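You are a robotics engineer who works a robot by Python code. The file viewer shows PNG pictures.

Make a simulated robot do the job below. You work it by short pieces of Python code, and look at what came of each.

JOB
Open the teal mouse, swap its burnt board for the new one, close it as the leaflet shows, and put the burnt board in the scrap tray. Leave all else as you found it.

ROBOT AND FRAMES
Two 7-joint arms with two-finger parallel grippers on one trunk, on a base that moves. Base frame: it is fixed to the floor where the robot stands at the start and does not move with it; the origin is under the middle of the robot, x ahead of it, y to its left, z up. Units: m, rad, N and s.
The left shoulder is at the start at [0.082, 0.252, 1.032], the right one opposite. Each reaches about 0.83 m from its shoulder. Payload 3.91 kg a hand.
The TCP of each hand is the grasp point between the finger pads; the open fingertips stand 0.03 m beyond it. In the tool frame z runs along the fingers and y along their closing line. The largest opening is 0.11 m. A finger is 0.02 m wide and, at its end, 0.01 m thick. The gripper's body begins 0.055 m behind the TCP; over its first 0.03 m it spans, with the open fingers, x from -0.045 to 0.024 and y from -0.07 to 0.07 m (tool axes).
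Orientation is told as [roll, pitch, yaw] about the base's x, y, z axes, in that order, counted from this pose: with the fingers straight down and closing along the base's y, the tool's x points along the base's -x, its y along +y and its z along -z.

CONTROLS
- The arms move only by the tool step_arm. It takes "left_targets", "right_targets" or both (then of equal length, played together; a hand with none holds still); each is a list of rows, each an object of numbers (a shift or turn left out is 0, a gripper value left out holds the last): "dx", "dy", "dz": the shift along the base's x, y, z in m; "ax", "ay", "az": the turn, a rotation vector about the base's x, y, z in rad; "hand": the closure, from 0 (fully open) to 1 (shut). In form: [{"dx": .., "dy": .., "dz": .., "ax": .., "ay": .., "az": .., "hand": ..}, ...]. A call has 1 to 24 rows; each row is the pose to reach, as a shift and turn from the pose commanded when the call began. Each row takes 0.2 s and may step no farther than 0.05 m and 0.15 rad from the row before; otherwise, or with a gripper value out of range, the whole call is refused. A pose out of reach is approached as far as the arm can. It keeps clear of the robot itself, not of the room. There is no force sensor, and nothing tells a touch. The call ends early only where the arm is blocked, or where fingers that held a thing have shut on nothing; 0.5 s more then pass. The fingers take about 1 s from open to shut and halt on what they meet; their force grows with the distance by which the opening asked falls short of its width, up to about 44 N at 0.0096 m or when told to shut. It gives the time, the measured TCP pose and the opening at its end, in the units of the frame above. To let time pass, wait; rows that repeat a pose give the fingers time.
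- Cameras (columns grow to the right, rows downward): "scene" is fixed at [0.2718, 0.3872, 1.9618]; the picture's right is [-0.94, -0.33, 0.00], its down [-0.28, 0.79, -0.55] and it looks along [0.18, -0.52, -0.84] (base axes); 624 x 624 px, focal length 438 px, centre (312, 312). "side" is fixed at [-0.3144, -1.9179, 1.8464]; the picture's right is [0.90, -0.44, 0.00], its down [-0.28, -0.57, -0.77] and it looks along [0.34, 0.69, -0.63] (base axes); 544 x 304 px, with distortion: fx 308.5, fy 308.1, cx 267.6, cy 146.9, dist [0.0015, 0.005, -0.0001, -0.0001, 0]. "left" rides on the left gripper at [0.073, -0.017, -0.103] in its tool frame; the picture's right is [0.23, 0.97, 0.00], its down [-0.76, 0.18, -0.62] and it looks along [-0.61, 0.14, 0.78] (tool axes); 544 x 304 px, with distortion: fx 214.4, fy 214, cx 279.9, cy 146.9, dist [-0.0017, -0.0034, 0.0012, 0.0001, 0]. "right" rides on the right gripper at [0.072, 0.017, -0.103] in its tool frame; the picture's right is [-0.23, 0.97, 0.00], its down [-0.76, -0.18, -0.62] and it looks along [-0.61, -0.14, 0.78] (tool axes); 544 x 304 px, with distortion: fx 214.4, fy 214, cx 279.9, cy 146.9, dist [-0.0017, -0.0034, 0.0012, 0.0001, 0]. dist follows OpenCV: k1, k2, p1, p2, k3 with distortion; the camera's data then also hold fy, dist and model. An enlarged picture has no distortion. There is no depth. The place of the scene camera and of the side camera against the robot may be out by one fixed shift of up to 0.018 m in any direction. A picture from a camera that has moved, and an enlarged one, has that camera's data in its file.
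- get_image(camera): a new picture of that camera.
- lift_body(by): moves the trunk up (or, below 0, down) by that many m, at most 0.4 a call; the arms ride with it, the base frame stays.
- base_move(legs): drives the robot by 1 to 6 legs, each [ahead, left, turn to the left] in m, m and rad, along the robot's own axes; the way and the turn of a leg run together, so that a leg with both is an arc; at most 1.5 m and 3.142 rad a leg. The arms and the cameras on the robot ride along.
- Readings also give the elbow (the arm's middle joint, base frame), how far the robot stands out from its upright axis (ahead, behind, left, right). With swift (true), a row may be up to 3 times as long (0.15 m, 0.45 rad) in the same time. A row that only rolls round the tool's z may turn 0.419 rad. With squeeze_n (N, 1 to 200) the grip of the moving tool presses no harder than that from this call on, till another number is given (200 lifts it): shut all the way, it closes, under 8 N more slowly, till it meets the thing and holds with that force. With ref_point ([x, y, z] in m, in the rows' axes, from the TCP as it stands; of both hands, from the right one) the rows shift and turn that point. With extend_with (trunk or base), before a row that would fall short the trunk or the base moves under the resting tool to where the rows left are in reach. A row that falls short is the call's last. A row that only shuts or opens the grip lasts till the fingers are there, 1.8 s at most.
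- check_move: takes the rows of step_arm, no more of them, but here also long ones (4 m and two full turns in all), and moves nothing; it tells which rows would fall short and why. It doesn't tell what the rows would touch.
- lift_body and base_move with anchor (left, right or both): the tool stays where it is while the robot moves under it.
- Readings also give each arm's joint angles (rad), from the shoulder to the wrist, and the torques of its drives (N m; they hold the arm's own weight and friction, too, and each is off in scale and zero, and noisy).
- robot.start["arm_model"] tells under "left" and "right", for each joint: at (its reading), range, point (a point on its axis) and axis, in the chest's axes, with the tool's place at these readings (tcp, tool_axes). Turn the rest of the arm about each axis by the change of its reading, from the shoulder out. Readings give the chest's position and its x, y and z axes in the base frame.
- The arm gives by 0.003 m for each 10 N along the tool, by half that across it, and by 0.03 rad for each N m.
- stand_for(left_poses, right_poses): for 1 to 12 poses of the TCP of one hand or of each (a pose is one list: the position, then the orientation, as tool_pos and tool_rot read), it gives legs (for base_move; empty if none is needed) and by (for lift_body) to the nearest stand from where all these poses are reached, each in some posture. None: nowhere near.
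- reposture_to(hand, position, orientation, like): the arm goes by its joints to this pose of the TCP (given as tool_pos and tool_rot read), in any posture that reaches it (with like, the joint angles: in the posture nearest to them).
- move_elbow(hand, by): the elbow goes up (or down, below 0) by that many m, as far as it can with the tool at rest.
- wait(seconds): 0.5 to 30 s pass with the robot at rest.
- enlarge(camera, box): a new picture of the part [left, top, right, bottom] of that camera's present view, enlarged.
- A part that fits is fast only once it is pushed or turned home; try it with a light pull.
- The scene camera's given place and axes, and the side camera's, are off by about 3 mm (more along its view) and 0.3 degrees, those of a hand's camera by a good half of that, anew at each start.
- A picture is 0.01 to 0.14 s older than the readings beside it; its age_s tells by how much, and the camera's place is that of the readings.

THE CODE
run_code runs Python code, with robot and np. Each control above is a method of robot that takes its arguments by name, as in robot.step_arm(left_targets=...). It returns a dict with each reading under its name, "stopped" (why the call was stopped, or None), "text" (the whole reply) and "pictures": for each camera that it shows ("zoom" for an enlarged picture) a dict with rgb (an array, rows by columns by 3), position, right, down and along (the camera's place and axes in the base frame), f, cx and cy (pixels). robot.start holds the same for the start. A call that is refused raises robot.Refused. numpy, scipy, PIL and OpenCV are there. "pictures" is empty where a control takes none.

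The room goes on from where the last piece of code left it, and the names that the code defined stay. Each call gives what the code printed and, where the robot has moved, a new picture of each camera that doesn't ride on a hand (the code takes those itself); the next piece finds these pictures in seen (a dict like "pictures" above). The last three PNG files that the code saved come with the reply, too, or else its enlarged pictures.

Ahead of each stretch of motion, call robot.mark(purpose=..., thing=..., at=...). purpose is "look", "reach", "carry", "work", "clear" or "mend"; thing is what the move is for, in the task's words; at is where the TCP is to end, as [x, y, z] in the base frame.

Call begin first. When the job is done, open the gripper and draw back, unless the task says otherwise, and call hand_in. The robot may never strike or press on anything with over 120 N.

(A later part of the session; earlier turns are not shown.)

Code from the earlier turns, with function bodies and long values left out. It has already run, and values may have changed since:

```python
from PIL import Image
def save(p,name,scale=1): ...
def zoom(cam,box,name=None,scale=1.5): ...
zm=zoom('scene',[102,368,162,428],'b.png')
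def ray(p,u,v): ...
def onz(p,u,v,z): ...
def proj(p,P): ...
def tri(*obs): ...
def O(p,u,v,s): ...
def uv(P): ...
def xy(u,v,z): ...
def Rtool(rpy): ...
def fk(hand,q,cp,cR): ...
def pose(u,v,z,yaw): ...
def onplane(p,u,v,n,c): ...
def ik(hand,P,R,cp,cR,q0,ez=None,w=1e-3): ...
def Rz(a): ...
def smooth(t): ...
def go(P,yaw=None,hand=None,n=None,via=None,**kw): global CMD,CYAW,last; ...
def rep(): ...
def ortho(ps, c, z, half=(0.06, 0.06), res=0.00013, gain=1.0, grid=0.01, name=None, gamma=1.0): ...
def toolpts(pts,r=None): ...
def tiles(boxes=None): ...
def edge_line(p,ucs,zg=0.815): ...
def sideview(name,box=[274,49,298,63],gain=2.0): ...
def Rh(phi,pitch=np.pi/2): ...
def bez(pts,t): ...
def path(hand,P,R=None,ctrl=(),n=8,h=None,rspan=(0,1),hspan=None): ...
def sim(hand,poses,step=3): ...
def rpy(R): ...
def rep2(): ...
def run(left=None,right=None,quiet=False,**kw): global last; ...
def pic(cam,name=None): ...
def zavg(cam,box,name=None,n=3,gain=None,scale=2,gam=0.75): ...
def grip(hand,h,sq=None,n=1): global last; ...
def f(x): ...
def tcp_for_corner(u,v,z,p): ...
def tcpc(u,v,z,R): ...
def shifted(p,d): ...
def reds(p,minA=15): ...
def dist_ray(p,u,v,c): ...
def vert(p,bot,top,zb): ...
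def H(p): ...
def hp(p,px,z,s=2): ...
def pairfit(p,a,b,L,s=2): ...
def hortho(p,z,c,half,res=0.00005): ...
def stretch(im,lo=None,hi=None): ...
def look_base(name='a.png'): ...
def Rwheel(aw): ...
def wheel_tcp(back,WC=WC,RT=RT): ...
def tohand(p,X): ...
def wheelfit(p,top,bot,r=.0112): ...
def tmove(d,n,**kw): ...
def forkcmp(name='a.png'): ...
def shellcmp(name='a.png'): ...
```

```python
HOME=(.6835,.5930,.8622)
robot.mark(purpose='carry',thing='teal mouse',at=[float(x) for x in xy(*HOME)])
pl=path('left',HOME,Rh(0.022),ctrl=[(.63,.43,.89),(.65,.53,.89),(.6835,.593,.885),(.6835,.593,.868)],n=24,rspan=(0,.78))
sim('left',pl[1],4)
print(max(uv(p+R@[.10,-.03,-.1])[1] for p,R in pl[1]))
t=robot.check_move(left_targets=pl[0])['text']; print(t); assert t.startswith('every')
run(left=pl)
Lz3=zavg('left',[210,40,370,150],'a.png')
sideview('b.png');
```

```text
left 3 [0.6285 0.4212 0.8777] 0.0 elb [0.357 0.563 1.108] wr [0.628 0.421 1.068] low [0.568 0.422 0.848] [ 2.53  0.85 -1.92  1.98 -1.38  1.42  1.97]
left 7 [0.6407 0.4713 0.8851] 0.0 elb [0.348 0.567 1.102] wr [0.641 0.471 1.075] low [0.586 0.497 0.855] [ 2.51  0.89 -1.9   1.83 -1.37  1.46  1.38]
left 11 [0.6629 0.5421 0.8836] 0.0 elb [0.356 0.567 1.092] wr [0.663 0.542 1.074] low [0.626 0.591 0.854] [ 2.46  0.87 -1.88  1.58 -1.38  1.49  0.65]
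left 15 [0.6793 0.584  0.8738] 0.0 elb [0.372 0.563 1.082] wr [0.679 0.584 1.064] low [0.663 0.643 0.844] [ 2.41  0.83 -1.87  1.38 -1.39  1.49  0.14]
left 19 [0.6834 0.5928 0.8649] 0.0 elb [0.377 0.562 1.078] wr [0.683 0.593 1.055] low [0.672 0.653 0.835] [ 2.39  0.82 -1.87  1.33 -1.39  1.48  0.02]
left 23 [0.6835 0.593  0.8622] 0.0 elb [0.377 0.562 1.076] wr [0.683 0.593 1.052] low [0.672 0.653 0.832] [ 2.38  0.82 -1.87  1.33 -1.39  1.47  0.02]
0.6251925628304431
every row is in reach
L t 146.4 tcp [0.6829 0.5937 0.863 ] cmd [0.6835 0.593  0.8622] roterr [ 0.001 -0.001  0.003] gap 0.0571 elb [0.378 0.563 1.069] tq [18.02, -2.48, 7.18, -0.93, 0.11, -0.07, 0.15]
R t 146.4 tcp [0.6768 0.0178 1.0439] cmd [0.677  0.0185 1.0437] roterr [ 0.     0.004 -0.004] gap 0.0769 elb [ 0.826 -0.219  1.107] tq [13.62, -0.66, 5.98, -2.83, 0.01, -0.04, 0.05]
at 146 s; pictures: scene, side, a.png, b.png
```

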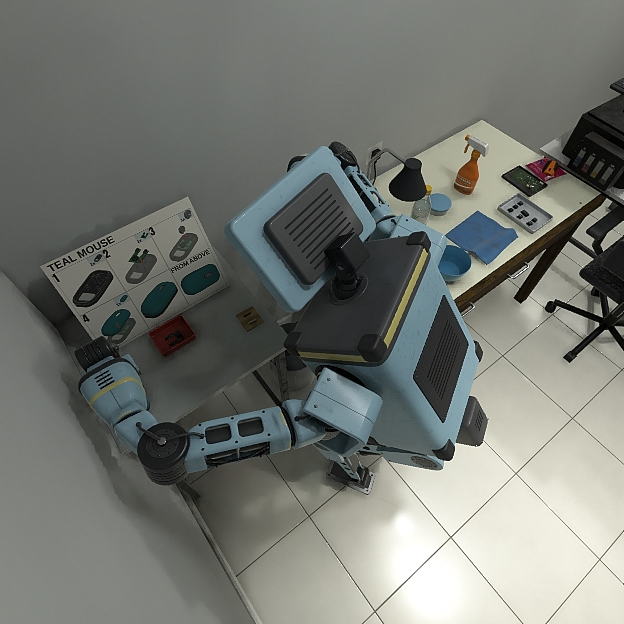

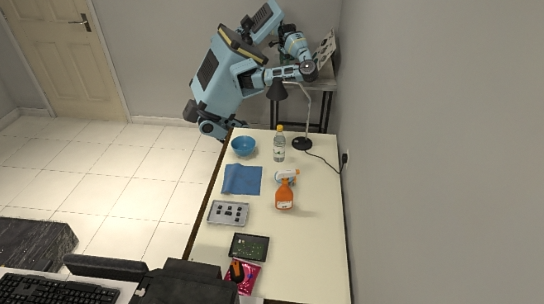

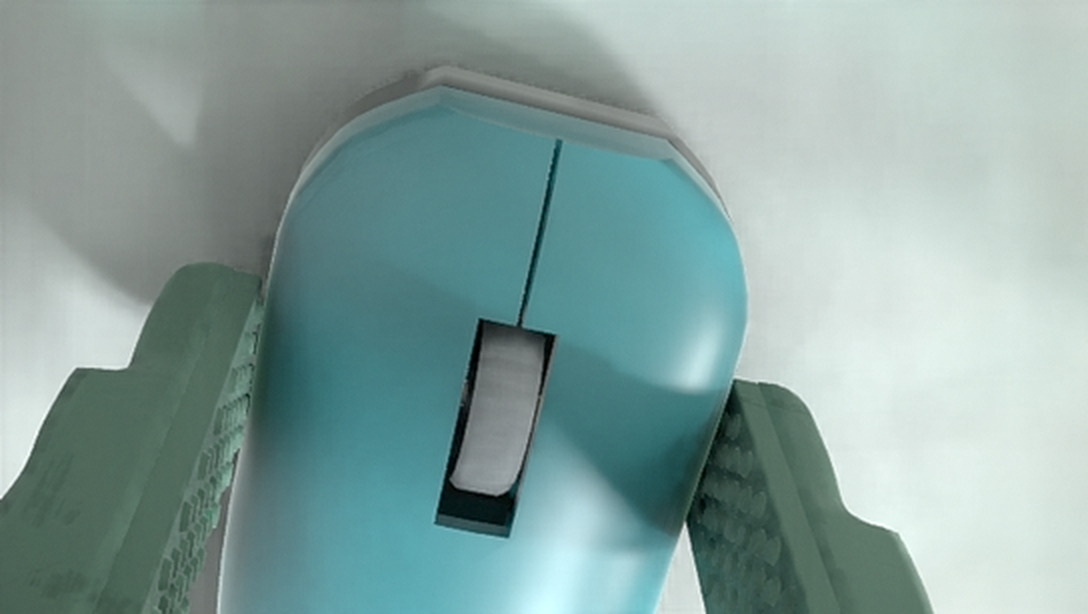

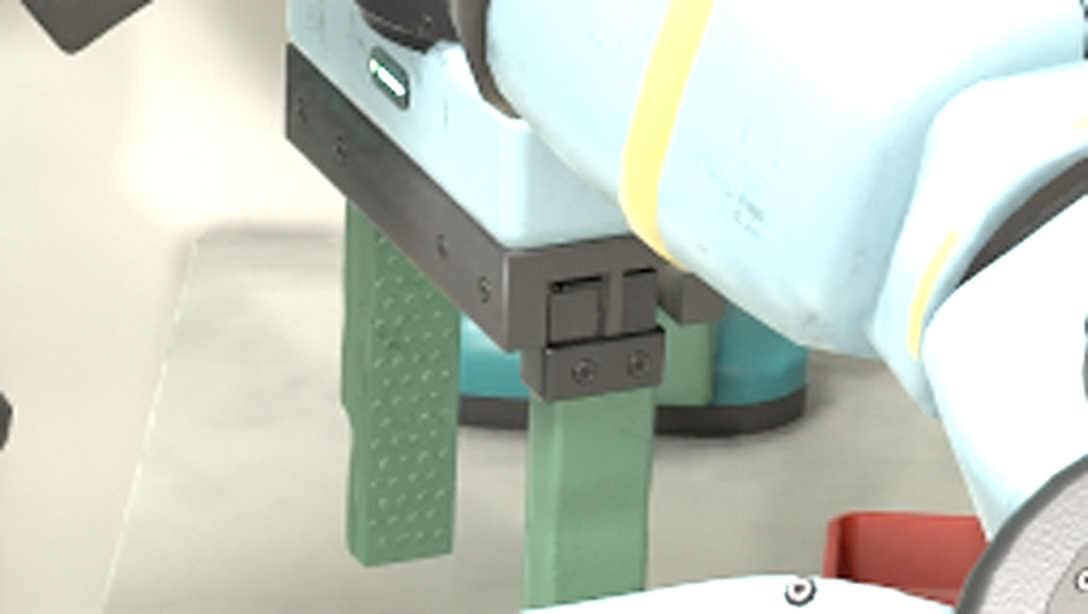

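```python
END=(.59,.37,1.0)
robot.mark(purpose='clear',thing='teal mouse',at=[float(x) for x in xy(*END)])
grip('left',0.30)
pl=path('left',END,ctrl=[(.6835,.593,.92),(.6835,.593,.95),(.65,.52,.99)],n=16,h=0,hspan=0.6)
sim('left',pl[1],4)
t=robot.check_move(left_targets=pl[0])['text']; print(t); assert t.startswith('every')
run(left=pl)
zm2=zoom('scene',[102,368,162,428])
Image.fromarray(np.hstack([zm['rgb'],zm2['rgb']])).save('a.png')
p=pic('right'); pc=proj(p,xy(.771,.416,.83))[0]
zavg('right',[int(pc[0]-50),int(pc[1]-35),int(min(544,pc[0]+50)),int(pc[1]+25)],'b.png',gain=1.3,gam=.7)
zoom('scene',[30,180,320,470],'c.png',1.5);
```

```text
L t 147.0 tcp [0.6827 0.5932 0.8618] cmd [0.6835 0.593  0.8622] roterr [0.001 0.    0.003] gap 0.077 elb [0.378 0.563 1.069] tq [18.83, -1.7, 7.61, -0.82, 0.01, -0.11, 0.24]
R t 147.0 tcp [0.677  0.018  1.0439] cmd [0.677  0.0185 1.0437] roterr [ 0.     0.004 -0.004] gap 0.0769 elb [ 0.826 -0.219  1.107] tq [13.98, -1.43, 5.97, -2.81, 0.02, 0.03, 0.05]
left 3 [0.683  0.5919 0.8948] 0.0 elb [0.376 0.561 1.086] wr [0.683 0.592 1.085] low [0.672 0.652 0.865] [ 2.41  0.82 -1.82  1.32 -1.39  1.55  0.02]
left 7 [0.6693 0.5608 0.9501] 0.0 elb [0.362 0.561 1.11 ] wr [0.669 0.561 1.14 ] low [0.658 0.621 0.92 ] [ 2.52  0.84 -1.79  1.44 -1.35  1.65  0.12]
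left 11 [0.6235 0.4526 0.9899] 0.0 elb [0.338 0.561 1.133] wr [0.623 0.453 1.18 ] low [0.612 0.512 0.96 ] [ 2.64  0.89 -1.74  1.84 -1.23  1.69  0.48]
left 15 [0.59 0.37 1.  ] 0.0 elb [0.344 0.552 1.152] wr [0.59 0.37 1.19] low [0.579 0.43  0.97 ] [ 2.7   0.85 -1.69  2.07 -1.13  1.65  0.75]
every row is in reach
L t 150.7 tcp [0.5899 0.3697 0.9982] cmd [0.59 0.37 1.  ] roterr [ 0.003 -0.002  0.005] gap 0.1101 elb [0.341 0.552 1.153] tq [13.61, -3.87, 7.36, -3.06, 0.09, -0.11, 0.21]
R t 150.7 tcp [0.6769 0.018  1.0439] cmd [0.677  0.0185 1.0437] roterr [ 0.     0.004 -0.004] gap 0.0769 elb [ 0.826 -0.219  1.107] tq [13.91, -1.29, 5.98, -2.63, -0.01, 0.04, 0.05]
at 151 s; pictures: scene, side, a.png, b.png, c.png
```

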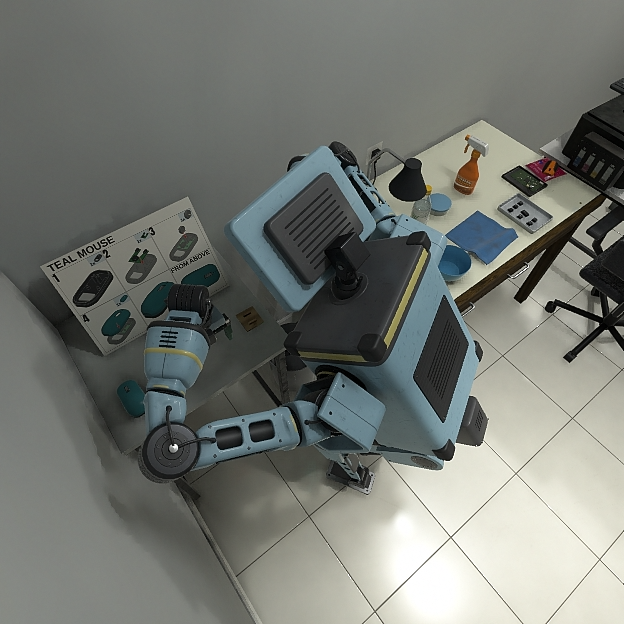

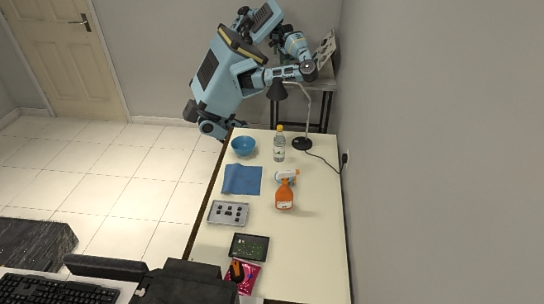

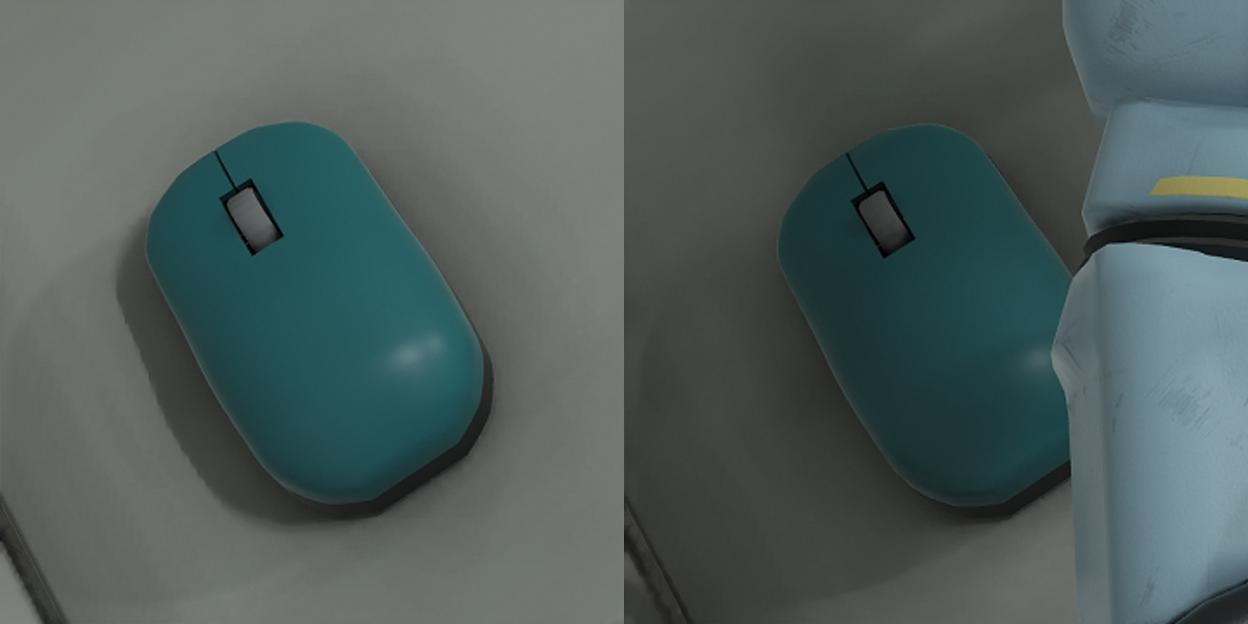

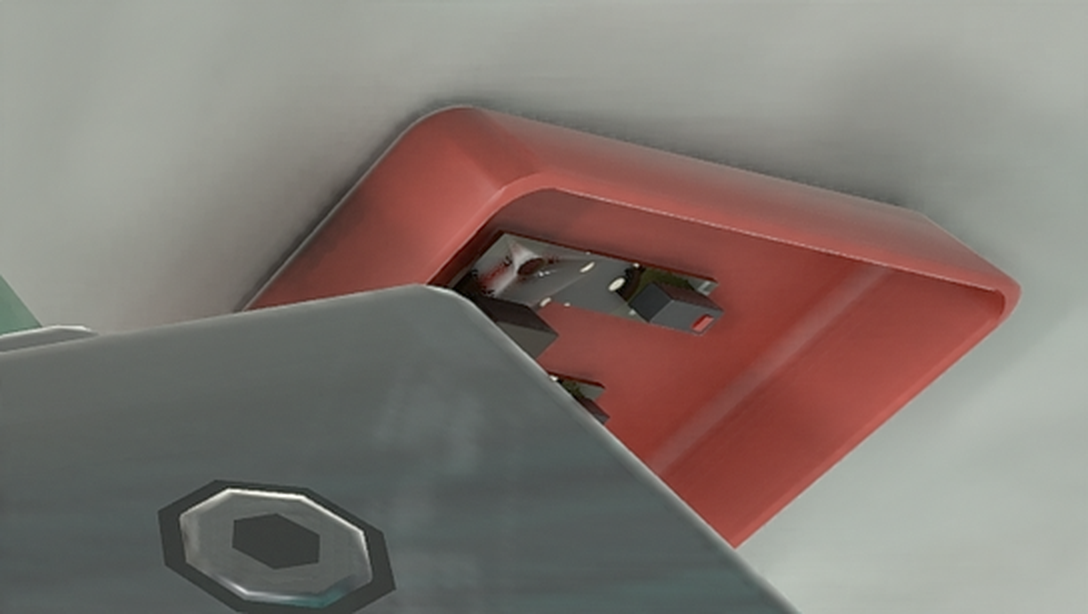

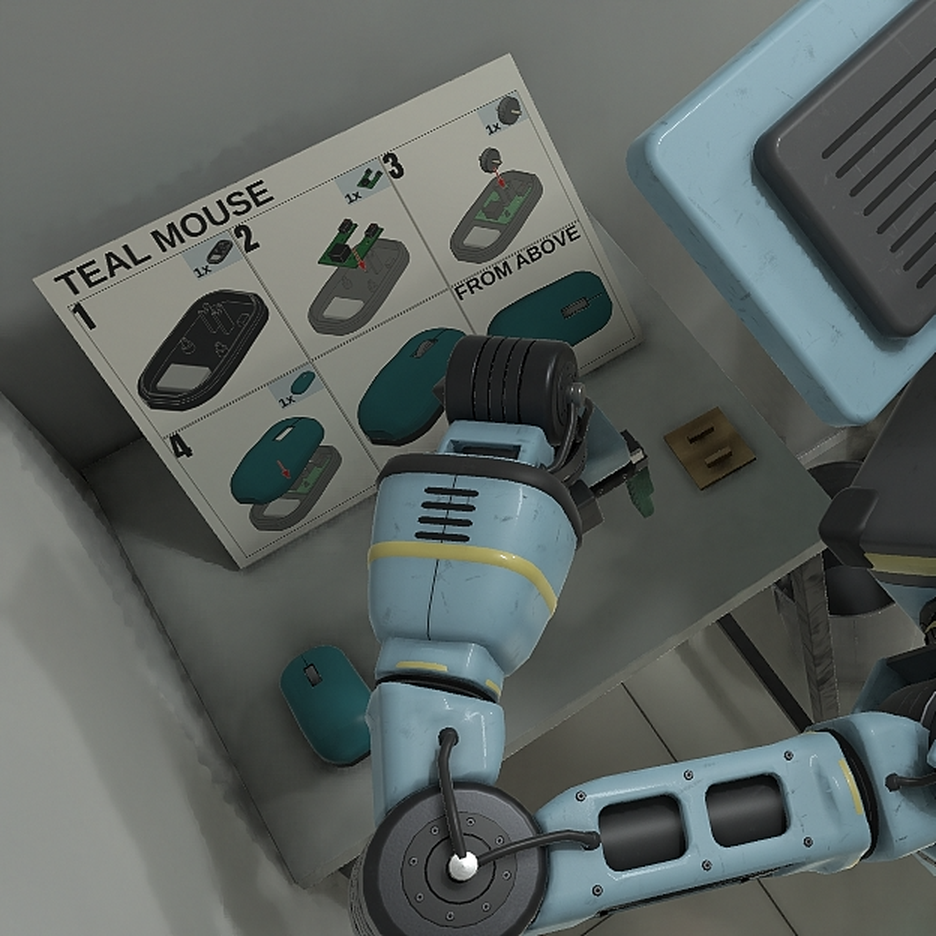

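Request:
hand_in()

```text
Handed in.
```

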